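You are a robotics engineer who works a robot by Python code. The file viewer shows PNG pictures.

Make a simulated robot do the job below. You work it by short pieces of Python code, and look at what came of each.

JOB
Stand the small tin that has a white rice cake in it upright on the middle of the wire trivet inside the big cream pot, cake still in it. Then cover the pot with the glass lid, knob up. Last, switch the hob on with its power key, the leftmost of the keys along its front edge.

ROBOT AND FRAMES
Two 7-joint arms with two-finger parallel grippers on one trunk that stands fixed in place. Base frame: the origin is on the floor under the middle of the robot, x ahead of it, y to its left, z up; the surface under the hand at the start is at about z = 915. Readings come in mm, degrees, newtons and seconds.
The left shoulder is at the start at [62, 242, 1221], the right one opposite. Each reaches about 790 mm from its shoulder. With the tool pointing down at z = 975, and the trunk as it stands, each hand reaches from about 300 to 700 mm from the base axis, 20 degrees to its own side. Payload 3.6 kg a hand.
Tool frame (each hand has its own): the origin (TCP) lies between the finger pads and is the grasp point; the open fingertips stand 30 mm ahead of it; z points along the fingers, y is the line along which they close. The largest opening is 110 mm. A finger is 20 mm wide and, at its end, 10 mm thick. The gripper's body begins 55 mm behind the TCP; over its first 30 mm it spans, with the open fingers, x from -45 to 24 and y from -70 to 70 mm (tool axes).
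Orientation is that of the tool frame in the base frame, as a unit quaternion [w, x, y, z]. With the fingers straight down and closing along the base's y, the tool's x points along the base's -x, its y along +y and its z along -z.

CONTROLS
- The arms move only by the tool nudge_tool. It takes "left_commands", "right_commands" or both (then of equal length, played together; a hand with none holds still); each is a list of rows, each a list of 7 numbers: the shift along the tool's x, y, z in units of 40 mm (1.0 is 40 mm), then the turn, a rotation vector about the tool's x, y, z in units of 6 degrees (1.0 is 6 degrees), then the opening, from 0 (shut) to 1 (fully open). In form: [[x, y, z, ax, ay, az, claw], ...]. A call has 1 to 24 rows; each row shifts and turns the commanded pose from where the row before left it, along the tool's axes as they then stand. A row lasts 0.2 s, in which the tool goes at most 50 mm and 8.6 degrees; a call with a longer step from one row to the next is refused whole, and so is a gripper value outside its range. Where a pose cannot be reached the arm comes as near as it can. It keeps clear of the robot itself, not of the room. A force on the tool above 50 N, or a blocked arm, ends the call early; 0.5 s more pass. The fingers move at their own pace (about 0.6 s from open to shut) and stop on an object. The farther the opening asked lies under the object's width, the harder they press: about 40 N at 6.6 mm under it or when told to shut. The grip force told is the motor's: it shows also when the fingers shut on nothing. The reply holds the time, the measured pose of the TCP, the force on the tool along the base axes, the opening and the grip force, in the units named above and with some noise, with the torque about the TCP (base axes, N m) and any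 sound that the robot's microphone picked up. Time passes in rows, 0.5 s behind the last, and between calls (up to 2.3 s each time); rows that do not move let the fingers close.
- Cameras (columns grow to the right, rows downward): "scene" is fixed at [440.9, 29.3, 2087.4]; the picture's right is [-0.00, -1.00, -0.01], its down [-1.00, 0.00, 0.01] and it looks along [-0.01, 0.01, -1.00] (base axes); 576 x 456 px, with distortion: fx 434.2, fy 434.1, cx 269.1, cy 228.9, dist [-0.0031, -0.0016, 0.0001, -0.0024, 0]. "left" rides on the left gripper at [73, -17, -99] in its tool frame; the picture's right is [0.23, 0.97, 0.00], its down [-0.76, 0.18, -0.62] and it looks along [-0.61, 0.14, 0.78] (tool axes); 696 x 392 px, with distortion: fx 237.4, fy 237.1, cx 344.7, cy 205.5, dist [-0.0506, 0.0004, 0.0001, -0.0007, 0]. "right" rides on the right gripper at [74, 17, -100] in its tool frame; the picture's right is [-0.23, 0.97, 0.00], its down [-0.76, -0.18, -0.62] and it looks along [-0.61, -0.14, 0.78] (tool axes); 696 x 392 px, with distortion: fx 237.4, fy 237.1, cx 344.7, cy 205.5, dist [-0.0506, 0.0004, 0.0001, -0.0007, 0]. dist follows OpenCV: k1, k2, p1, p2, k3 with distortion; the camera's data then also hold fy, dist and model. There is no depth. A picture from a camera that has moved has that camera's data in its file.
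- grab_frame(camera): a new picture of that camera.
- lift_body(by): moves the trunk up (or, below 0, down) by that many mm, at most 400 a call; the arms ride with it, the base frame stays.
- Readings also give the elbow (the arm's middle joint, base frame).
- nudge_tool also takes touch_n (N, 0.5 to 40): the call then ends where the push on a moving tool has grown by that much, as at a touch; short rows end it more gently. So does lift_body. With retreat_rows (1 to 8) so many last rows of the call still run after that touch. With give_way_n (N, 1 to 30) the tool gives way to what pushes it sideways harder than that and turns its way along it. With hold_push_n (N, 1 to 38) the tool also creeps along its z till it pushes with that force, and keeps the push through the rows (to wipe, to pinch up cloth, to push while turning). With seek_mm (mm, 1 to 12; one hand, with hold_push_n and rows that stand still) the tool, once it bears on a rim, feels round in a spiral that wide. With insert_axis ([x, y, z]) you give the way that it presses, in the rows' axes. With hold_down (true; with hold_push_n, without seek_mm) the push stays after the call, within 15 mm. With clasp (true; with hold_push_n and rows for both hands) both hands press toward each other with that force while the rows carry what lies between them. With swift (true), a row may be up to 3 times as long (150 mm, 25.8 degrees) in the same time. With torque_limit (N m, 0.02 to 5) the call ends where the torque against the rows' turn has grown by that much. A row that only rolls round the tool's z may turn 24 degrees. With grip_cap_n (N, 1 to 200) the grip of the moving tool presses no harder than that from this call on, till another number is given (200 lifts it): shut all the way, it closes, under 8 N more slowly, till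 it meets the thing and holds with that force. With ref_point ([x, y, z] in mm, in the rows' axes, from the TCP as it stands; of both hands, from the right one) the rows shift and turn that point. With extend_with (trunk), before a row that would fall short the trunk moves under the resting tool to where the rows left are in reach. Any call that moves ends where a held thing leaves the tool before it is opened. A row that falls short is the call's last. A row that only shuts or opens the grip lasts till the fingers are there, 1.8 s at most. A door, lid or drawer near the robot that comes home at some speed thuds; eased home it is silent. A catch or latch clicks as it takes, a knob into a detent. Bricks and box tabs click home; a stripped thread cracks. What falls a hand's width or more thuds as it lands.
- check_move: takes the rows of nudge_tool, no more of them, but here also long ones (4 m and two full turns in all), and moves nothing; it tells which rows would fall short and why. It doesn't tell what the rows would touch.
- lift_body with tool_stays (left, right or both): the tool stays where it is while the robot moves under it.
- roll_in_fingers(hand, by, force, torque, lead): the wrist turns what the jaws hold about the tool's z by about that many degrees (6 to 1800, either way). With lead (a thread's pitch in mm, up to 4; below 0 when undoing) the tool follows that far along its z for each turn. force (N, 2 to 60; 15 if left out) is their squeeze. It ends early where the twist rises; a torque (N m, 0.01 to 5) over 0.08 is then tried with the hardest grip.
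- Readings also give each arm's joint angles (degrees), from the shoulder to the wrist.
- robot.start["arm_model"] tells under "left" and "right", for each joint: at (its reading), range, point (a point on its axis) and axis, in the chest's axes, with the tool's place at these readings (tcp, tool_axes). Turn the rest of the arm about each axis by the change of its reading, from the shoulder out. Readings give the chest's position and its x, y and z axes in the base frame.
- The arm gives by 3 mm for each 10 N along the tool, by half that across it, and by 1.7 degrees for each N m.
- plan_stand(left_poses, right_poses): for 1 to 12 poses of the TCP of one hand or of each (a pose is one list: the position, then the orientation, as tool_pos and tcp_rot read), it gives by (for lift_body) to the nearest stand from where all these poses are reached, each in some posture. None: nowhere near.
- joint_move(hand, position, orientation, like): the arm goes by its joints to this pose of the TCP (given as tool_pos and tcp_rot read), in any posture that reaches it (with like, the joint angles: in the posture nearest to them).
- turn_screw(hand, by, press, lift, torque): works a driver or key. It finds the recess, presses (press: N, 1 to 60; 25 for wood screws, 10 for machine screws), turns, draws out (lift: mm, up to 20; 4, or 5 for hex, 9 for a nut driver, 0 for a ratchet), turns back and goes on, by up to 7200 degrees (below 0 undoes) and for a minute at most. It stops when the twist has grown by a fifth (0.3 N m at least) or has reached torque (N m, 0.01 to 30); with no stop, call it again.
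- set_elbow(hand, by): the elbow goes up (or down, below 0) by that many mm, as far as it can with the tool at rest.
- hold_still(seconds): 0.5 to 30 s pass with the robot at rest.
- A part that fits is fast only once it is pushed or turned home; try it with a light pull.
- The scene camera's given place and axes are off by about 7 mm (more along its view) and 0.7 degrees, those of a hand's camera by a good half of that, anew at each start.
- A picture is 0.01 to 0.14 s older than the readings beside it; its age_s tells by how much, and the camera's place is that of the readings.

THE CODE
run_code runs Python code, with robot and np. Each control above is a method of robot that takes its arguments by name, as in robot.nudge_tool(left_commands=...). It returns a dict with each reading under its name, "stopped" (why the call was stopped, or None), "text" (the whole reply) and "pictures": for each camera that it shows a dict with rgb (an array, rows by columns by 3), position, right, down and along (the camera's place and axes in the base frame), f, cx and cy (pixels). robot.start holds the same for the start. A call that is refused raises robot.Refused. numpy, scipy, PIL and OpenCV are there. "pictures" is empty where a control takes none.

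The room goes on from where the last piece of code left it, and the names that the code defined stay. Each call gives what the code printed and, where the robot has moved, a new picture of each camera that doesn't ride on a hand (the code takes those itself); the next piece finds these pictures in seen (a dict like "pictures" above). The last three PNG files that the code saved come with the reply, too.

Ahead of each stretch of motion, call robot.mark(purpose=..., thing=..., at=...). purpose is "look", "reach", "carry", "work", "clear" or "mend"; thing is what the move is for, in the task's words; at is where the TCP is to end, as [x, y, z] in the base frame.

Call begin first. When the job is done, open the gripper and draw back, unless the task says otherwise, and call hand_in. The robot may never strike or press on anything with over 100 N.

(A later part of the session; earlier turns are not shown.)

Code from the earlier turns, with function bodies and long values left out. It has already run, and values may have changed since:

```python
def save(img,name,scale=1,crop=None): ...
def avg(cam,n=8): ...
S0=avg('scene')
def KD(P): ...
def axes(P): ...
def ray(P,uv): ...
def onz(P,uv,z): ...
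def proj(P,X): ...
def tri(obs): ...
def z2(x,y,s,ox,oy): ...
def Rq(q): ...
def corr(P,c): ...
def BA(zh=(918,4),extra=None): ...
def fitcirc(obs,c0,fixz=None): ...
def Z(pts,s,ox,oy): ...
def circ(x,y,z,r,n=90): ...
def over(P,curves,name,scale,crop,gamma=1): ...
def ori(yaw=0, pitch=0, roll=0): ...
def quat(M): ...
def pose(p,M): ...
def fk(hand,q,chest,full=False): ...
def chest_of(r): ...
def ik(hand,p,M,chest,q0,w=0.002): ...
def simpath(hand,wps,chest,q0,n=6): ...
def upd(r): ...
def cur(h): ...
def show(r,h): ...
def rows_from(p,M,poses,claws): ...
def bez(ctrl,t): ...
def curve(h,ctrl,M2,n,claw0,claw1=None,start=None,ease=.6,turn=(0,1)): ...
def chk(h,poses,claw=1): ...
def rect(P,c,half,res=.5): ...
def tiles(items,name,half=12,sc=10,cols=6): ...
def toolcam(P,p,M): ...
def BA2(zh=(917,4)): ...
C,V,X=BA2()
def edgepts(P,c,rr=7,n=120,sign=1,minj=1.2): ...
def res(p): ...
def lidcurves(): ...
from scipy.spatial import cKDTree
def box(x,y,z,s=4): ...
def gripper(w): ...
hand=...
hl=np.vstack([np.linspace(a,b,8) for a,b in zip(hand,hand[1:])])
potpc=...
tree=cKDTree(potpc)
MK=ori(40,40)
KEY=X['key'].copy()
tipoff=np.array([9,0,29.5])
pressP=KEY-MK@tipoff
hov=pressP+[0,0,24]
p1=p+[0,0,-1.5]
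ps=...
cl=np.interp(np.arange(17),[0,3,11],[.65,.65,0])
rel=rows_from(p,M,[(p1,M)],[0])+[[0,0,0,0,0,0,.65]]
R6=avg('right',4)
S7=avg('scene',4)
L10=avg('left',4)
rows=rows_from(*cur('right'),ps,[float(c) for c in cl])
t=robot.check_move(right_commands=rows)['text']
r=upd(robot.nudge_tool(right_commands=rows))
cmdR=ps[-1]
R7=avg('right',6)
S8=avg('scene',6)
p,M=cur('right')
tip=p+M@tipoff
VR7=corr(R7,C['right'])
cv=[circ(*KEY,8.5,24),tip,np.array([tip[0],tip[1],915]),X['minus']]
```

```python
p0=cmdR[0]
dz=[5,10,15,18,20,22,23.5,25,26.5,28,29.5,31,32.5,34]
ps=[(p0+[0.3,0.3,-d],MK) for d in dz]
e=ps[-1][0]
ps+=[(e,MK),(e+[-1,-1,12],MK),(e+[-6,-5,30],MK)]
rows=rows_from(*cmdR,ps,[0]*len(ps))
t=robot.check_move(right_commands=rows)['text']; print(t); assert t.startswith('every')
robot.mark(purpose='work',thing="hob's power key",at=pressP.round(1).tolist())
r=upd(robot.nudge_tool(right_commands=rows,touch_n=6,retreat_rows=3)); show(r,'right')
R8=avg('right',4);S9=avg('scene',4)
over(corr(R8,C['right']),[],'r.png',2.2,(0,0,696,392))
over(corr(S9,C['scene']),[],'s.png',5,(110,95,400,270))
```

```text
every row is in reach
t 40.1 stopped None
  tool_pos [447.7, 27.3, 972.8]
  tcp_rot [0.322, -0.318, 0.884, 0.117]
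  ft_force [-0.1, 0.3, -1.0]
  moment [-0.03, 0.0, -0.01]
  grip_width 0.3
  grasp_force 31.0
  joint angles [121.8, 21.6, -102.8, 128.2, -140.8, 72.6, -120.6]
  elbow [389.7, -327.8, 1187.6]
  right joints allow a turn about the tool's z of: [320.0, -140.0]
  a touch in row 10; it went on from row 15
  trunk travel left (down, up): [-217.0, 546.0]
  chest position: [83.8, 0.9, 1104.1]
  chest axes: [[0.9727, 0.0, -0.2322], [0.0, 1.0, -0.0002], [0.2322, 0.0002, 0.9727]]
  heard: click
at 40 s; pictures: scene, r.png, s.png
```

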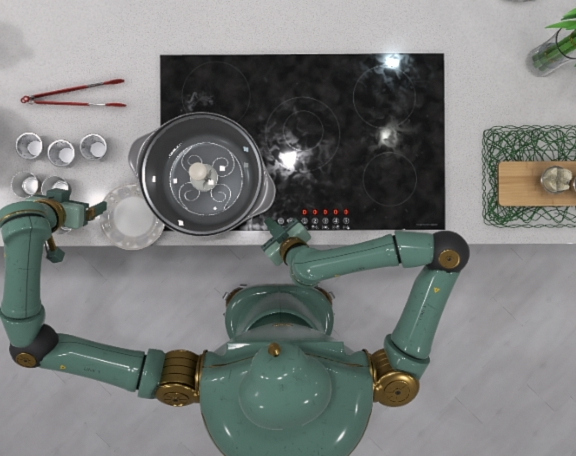

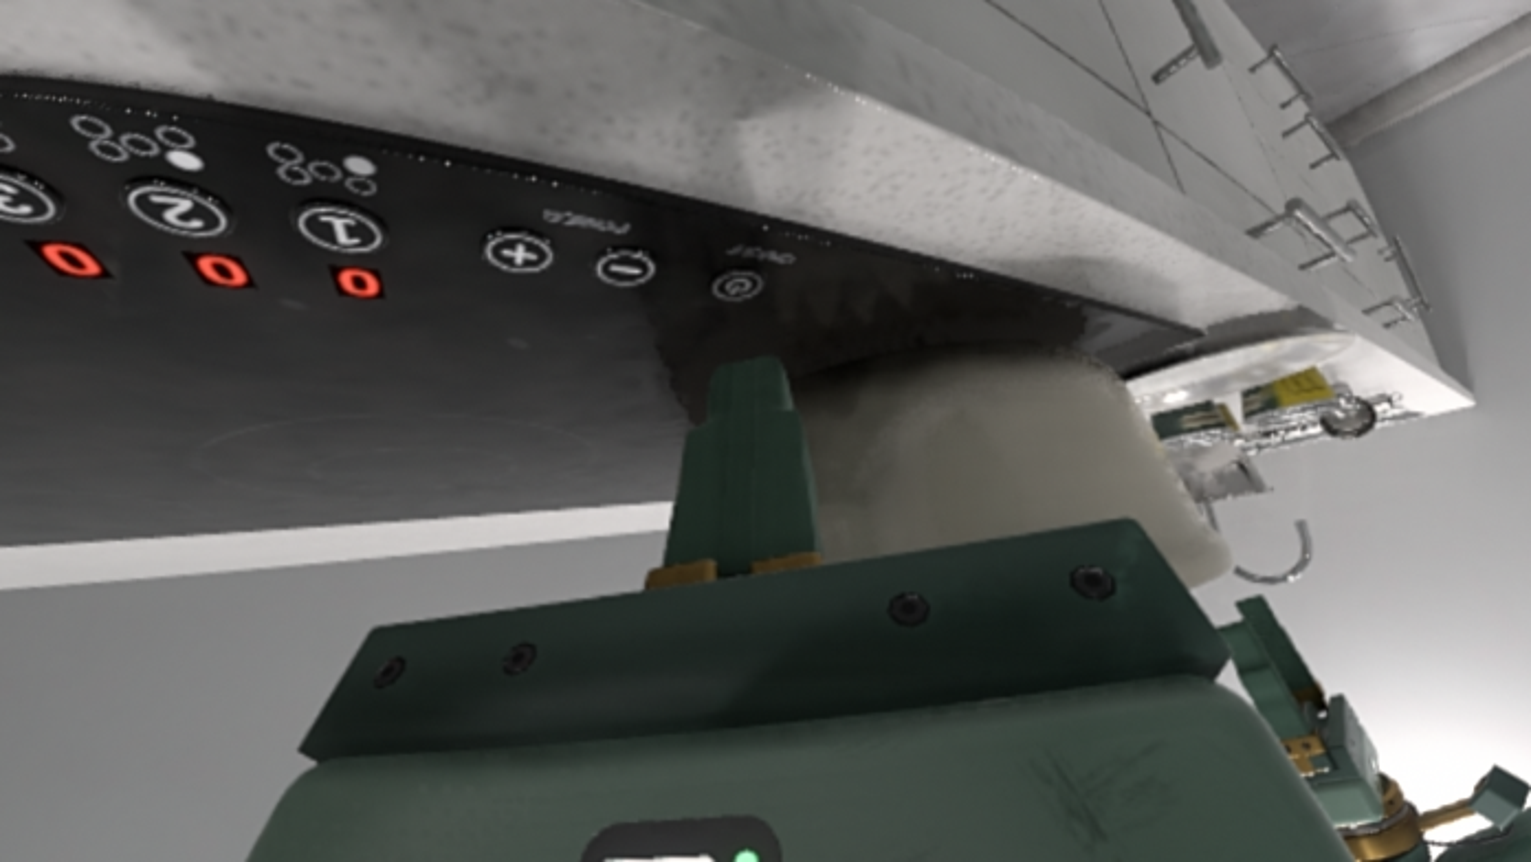

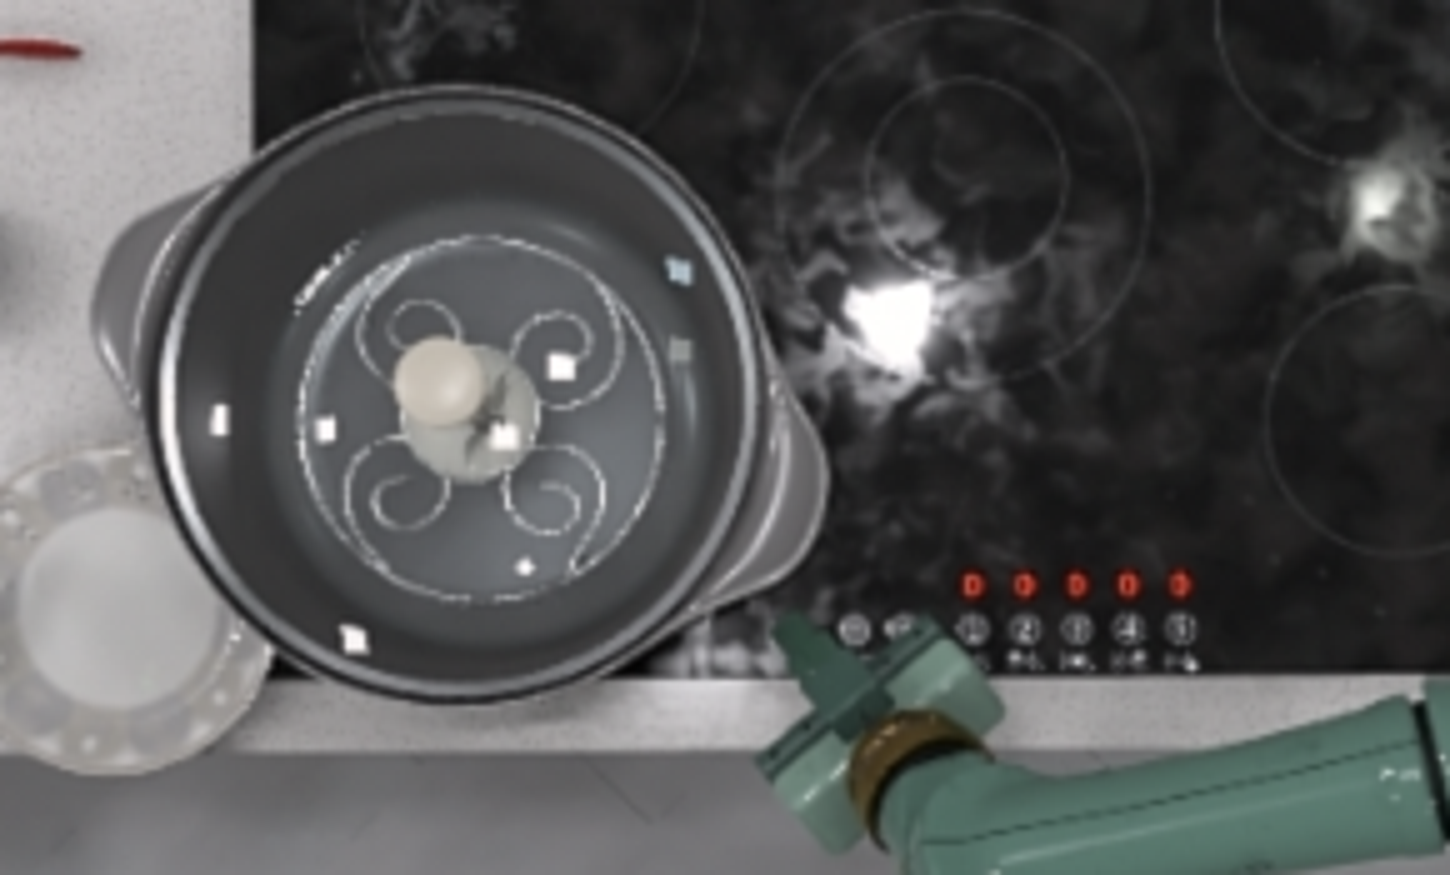

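```python
endp=[410,-120,1100]
p,M=cur('right')
rows,ps=curve('right',[p-70*M[:,2],endp],ori(25,35),8,0,0,ease=.8)
cl=np.interp(np.arange(8),[0,1,6],[0,0,1])
for rw,c in zip(rows,cl): rw[6]=float(c)
cle=[tree.query(gripper(110*c)@Mq.T+q)[0].min().round(1) for (q,Mq),c in zip(ps,cl)]
t=robot.check_move(right_commands=rows)['text']; print(t,cle); assert t.startswith('every') and min(cle)>20
robot.mark(purpose='clear',thing="hob's power key",at=endp)
r=upd(robot.nudge_tool(right_commands=rows)); show(r,'right')
R9=avg('right',4);S10=avg('scene',4)
save(R9['rgb'],'r.png',2.2); save(S10['rgb'],'s.png',2.5)
save(np.clip(np.abs(S10['rgb']-S0['rgb'])*3,0,255),'d.png',2)
```

```text
every row is in reach [np.float64(44.2), np.float64(53.0), np.float64(59.2), np.float64(75.5), np.float64(92.5), np.float64(108.3), np.float64(120.3), np.float64(128.0)]
t 42.2 stopped None
  tool_pos [410.5, -119.9, 1101.9]
  tcp_rot [0.292, -0.208, 0.931, 0.067]
  ft_force [-0.2, 0.2, 0.0]
  moment [-0.01, 0.02, -0.03]
  grip_width 110.0
  grasp_force 0.1
  joint angles [142.4, 48.1, -91.9, 137.4, -110.6, 88.7, -138.0]
  elbow [281.1, -456.1, 1244.0]
  right joints allow a turn about the tool's z of: [350.0, -30.0]
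  trunk travel left (down, up): [-217.0, 546.0]
  chest position: [83.8, 0.9, 1104.1]
  chest axes: [[0.9727, 0.0, -0.2321], [0.0, 1.0, -0.0002], [0.2321, 0.0002, 0.9727]]
at 42 s; pictures: scene, r.png, s.png, d.png
```

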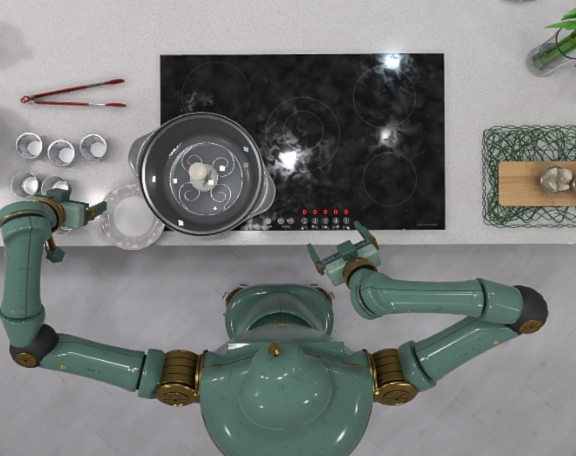

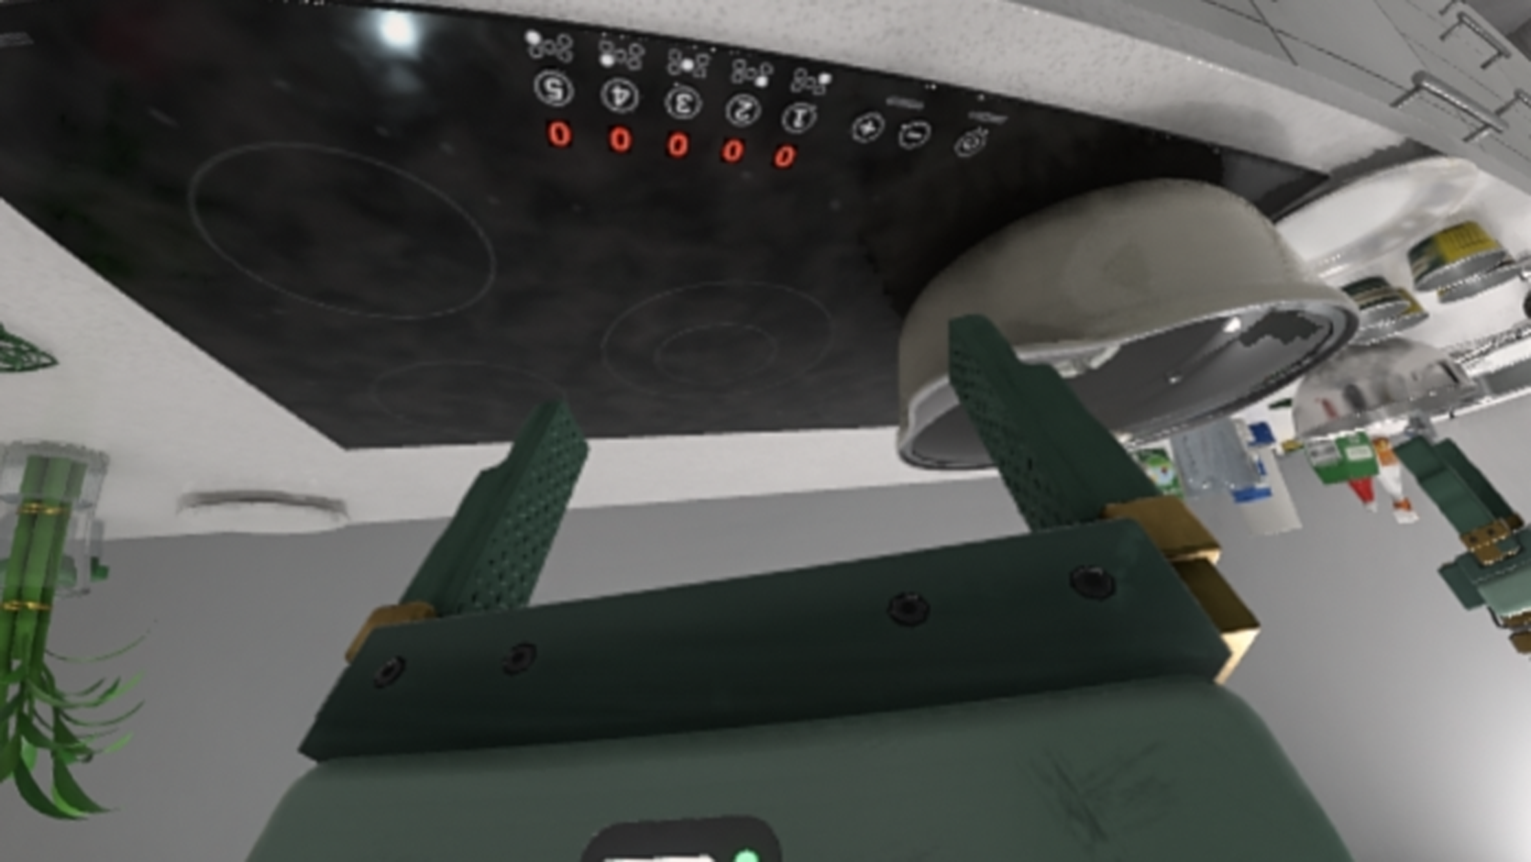

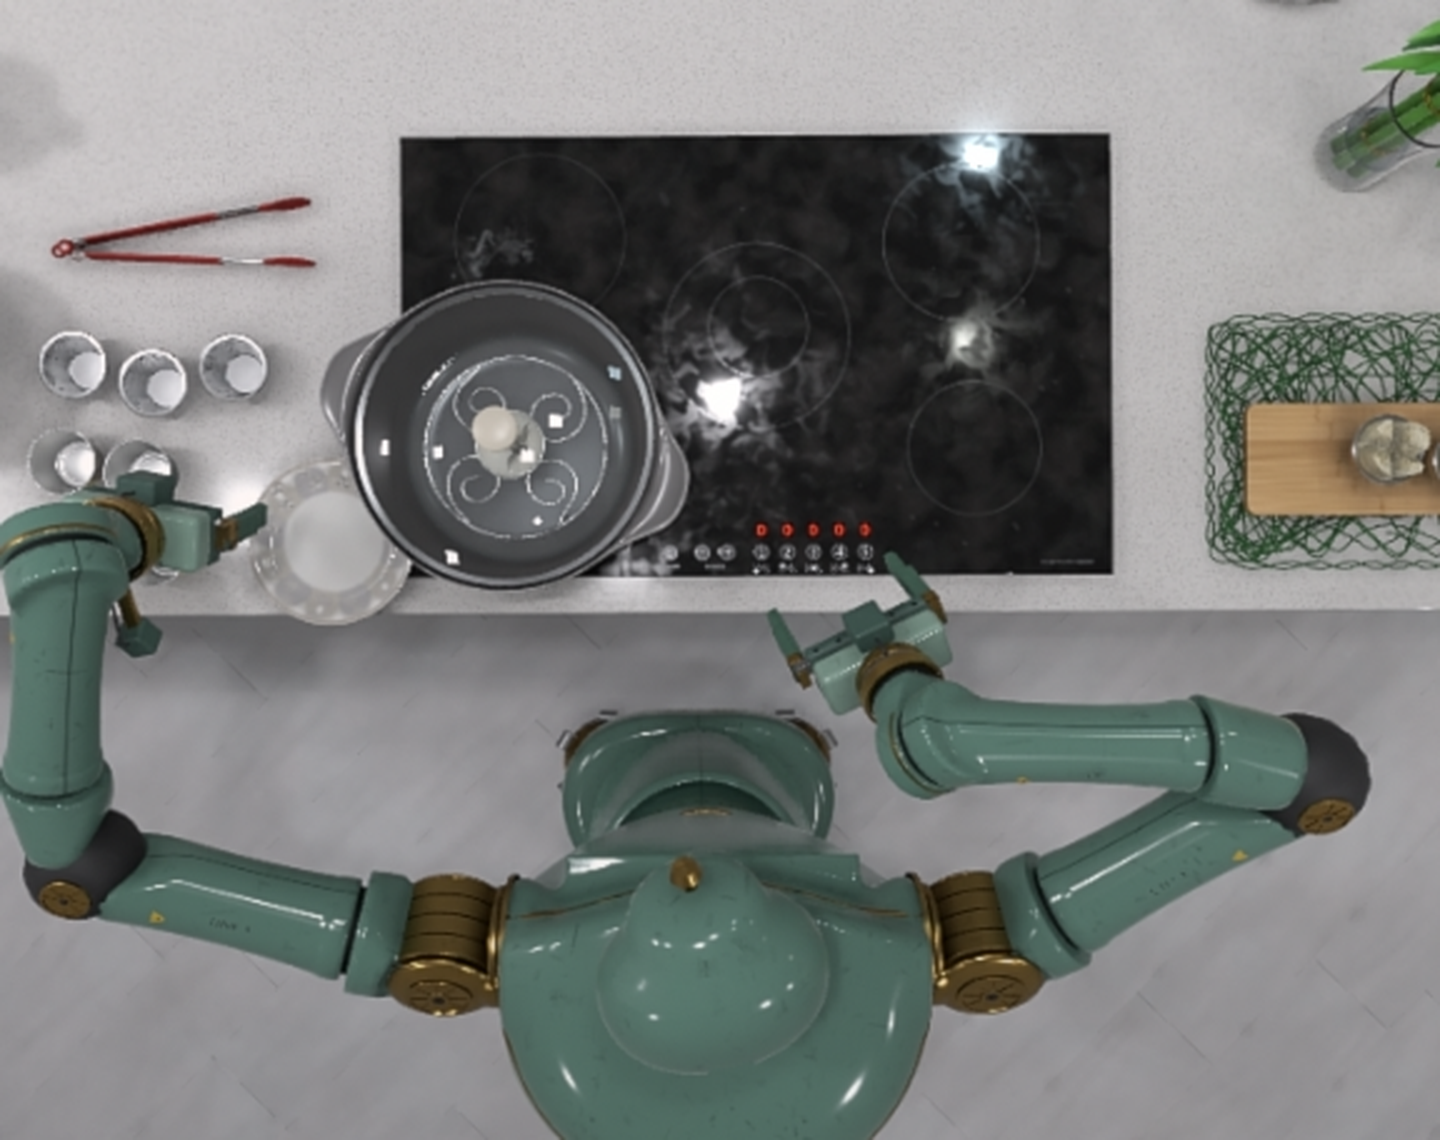

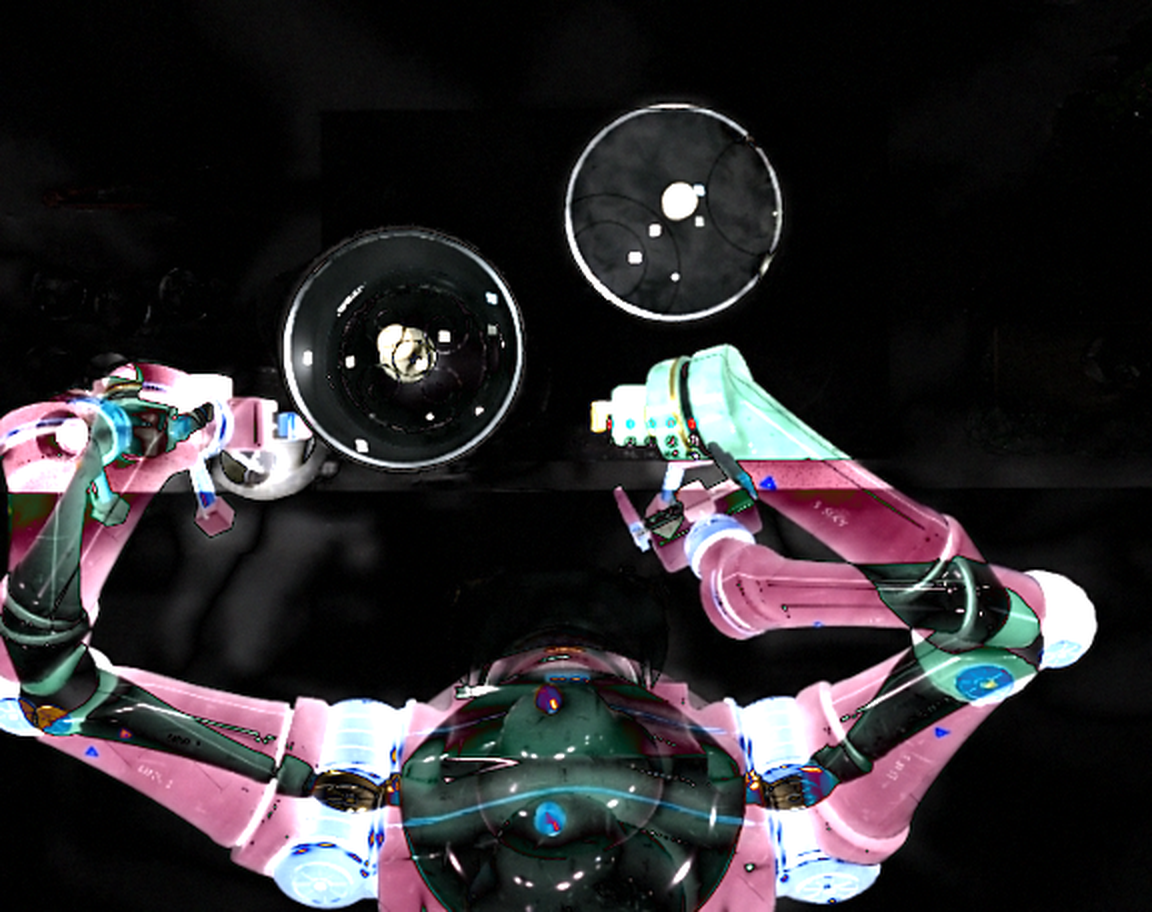

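Request:
hand_in()

```text
Handed in.
```

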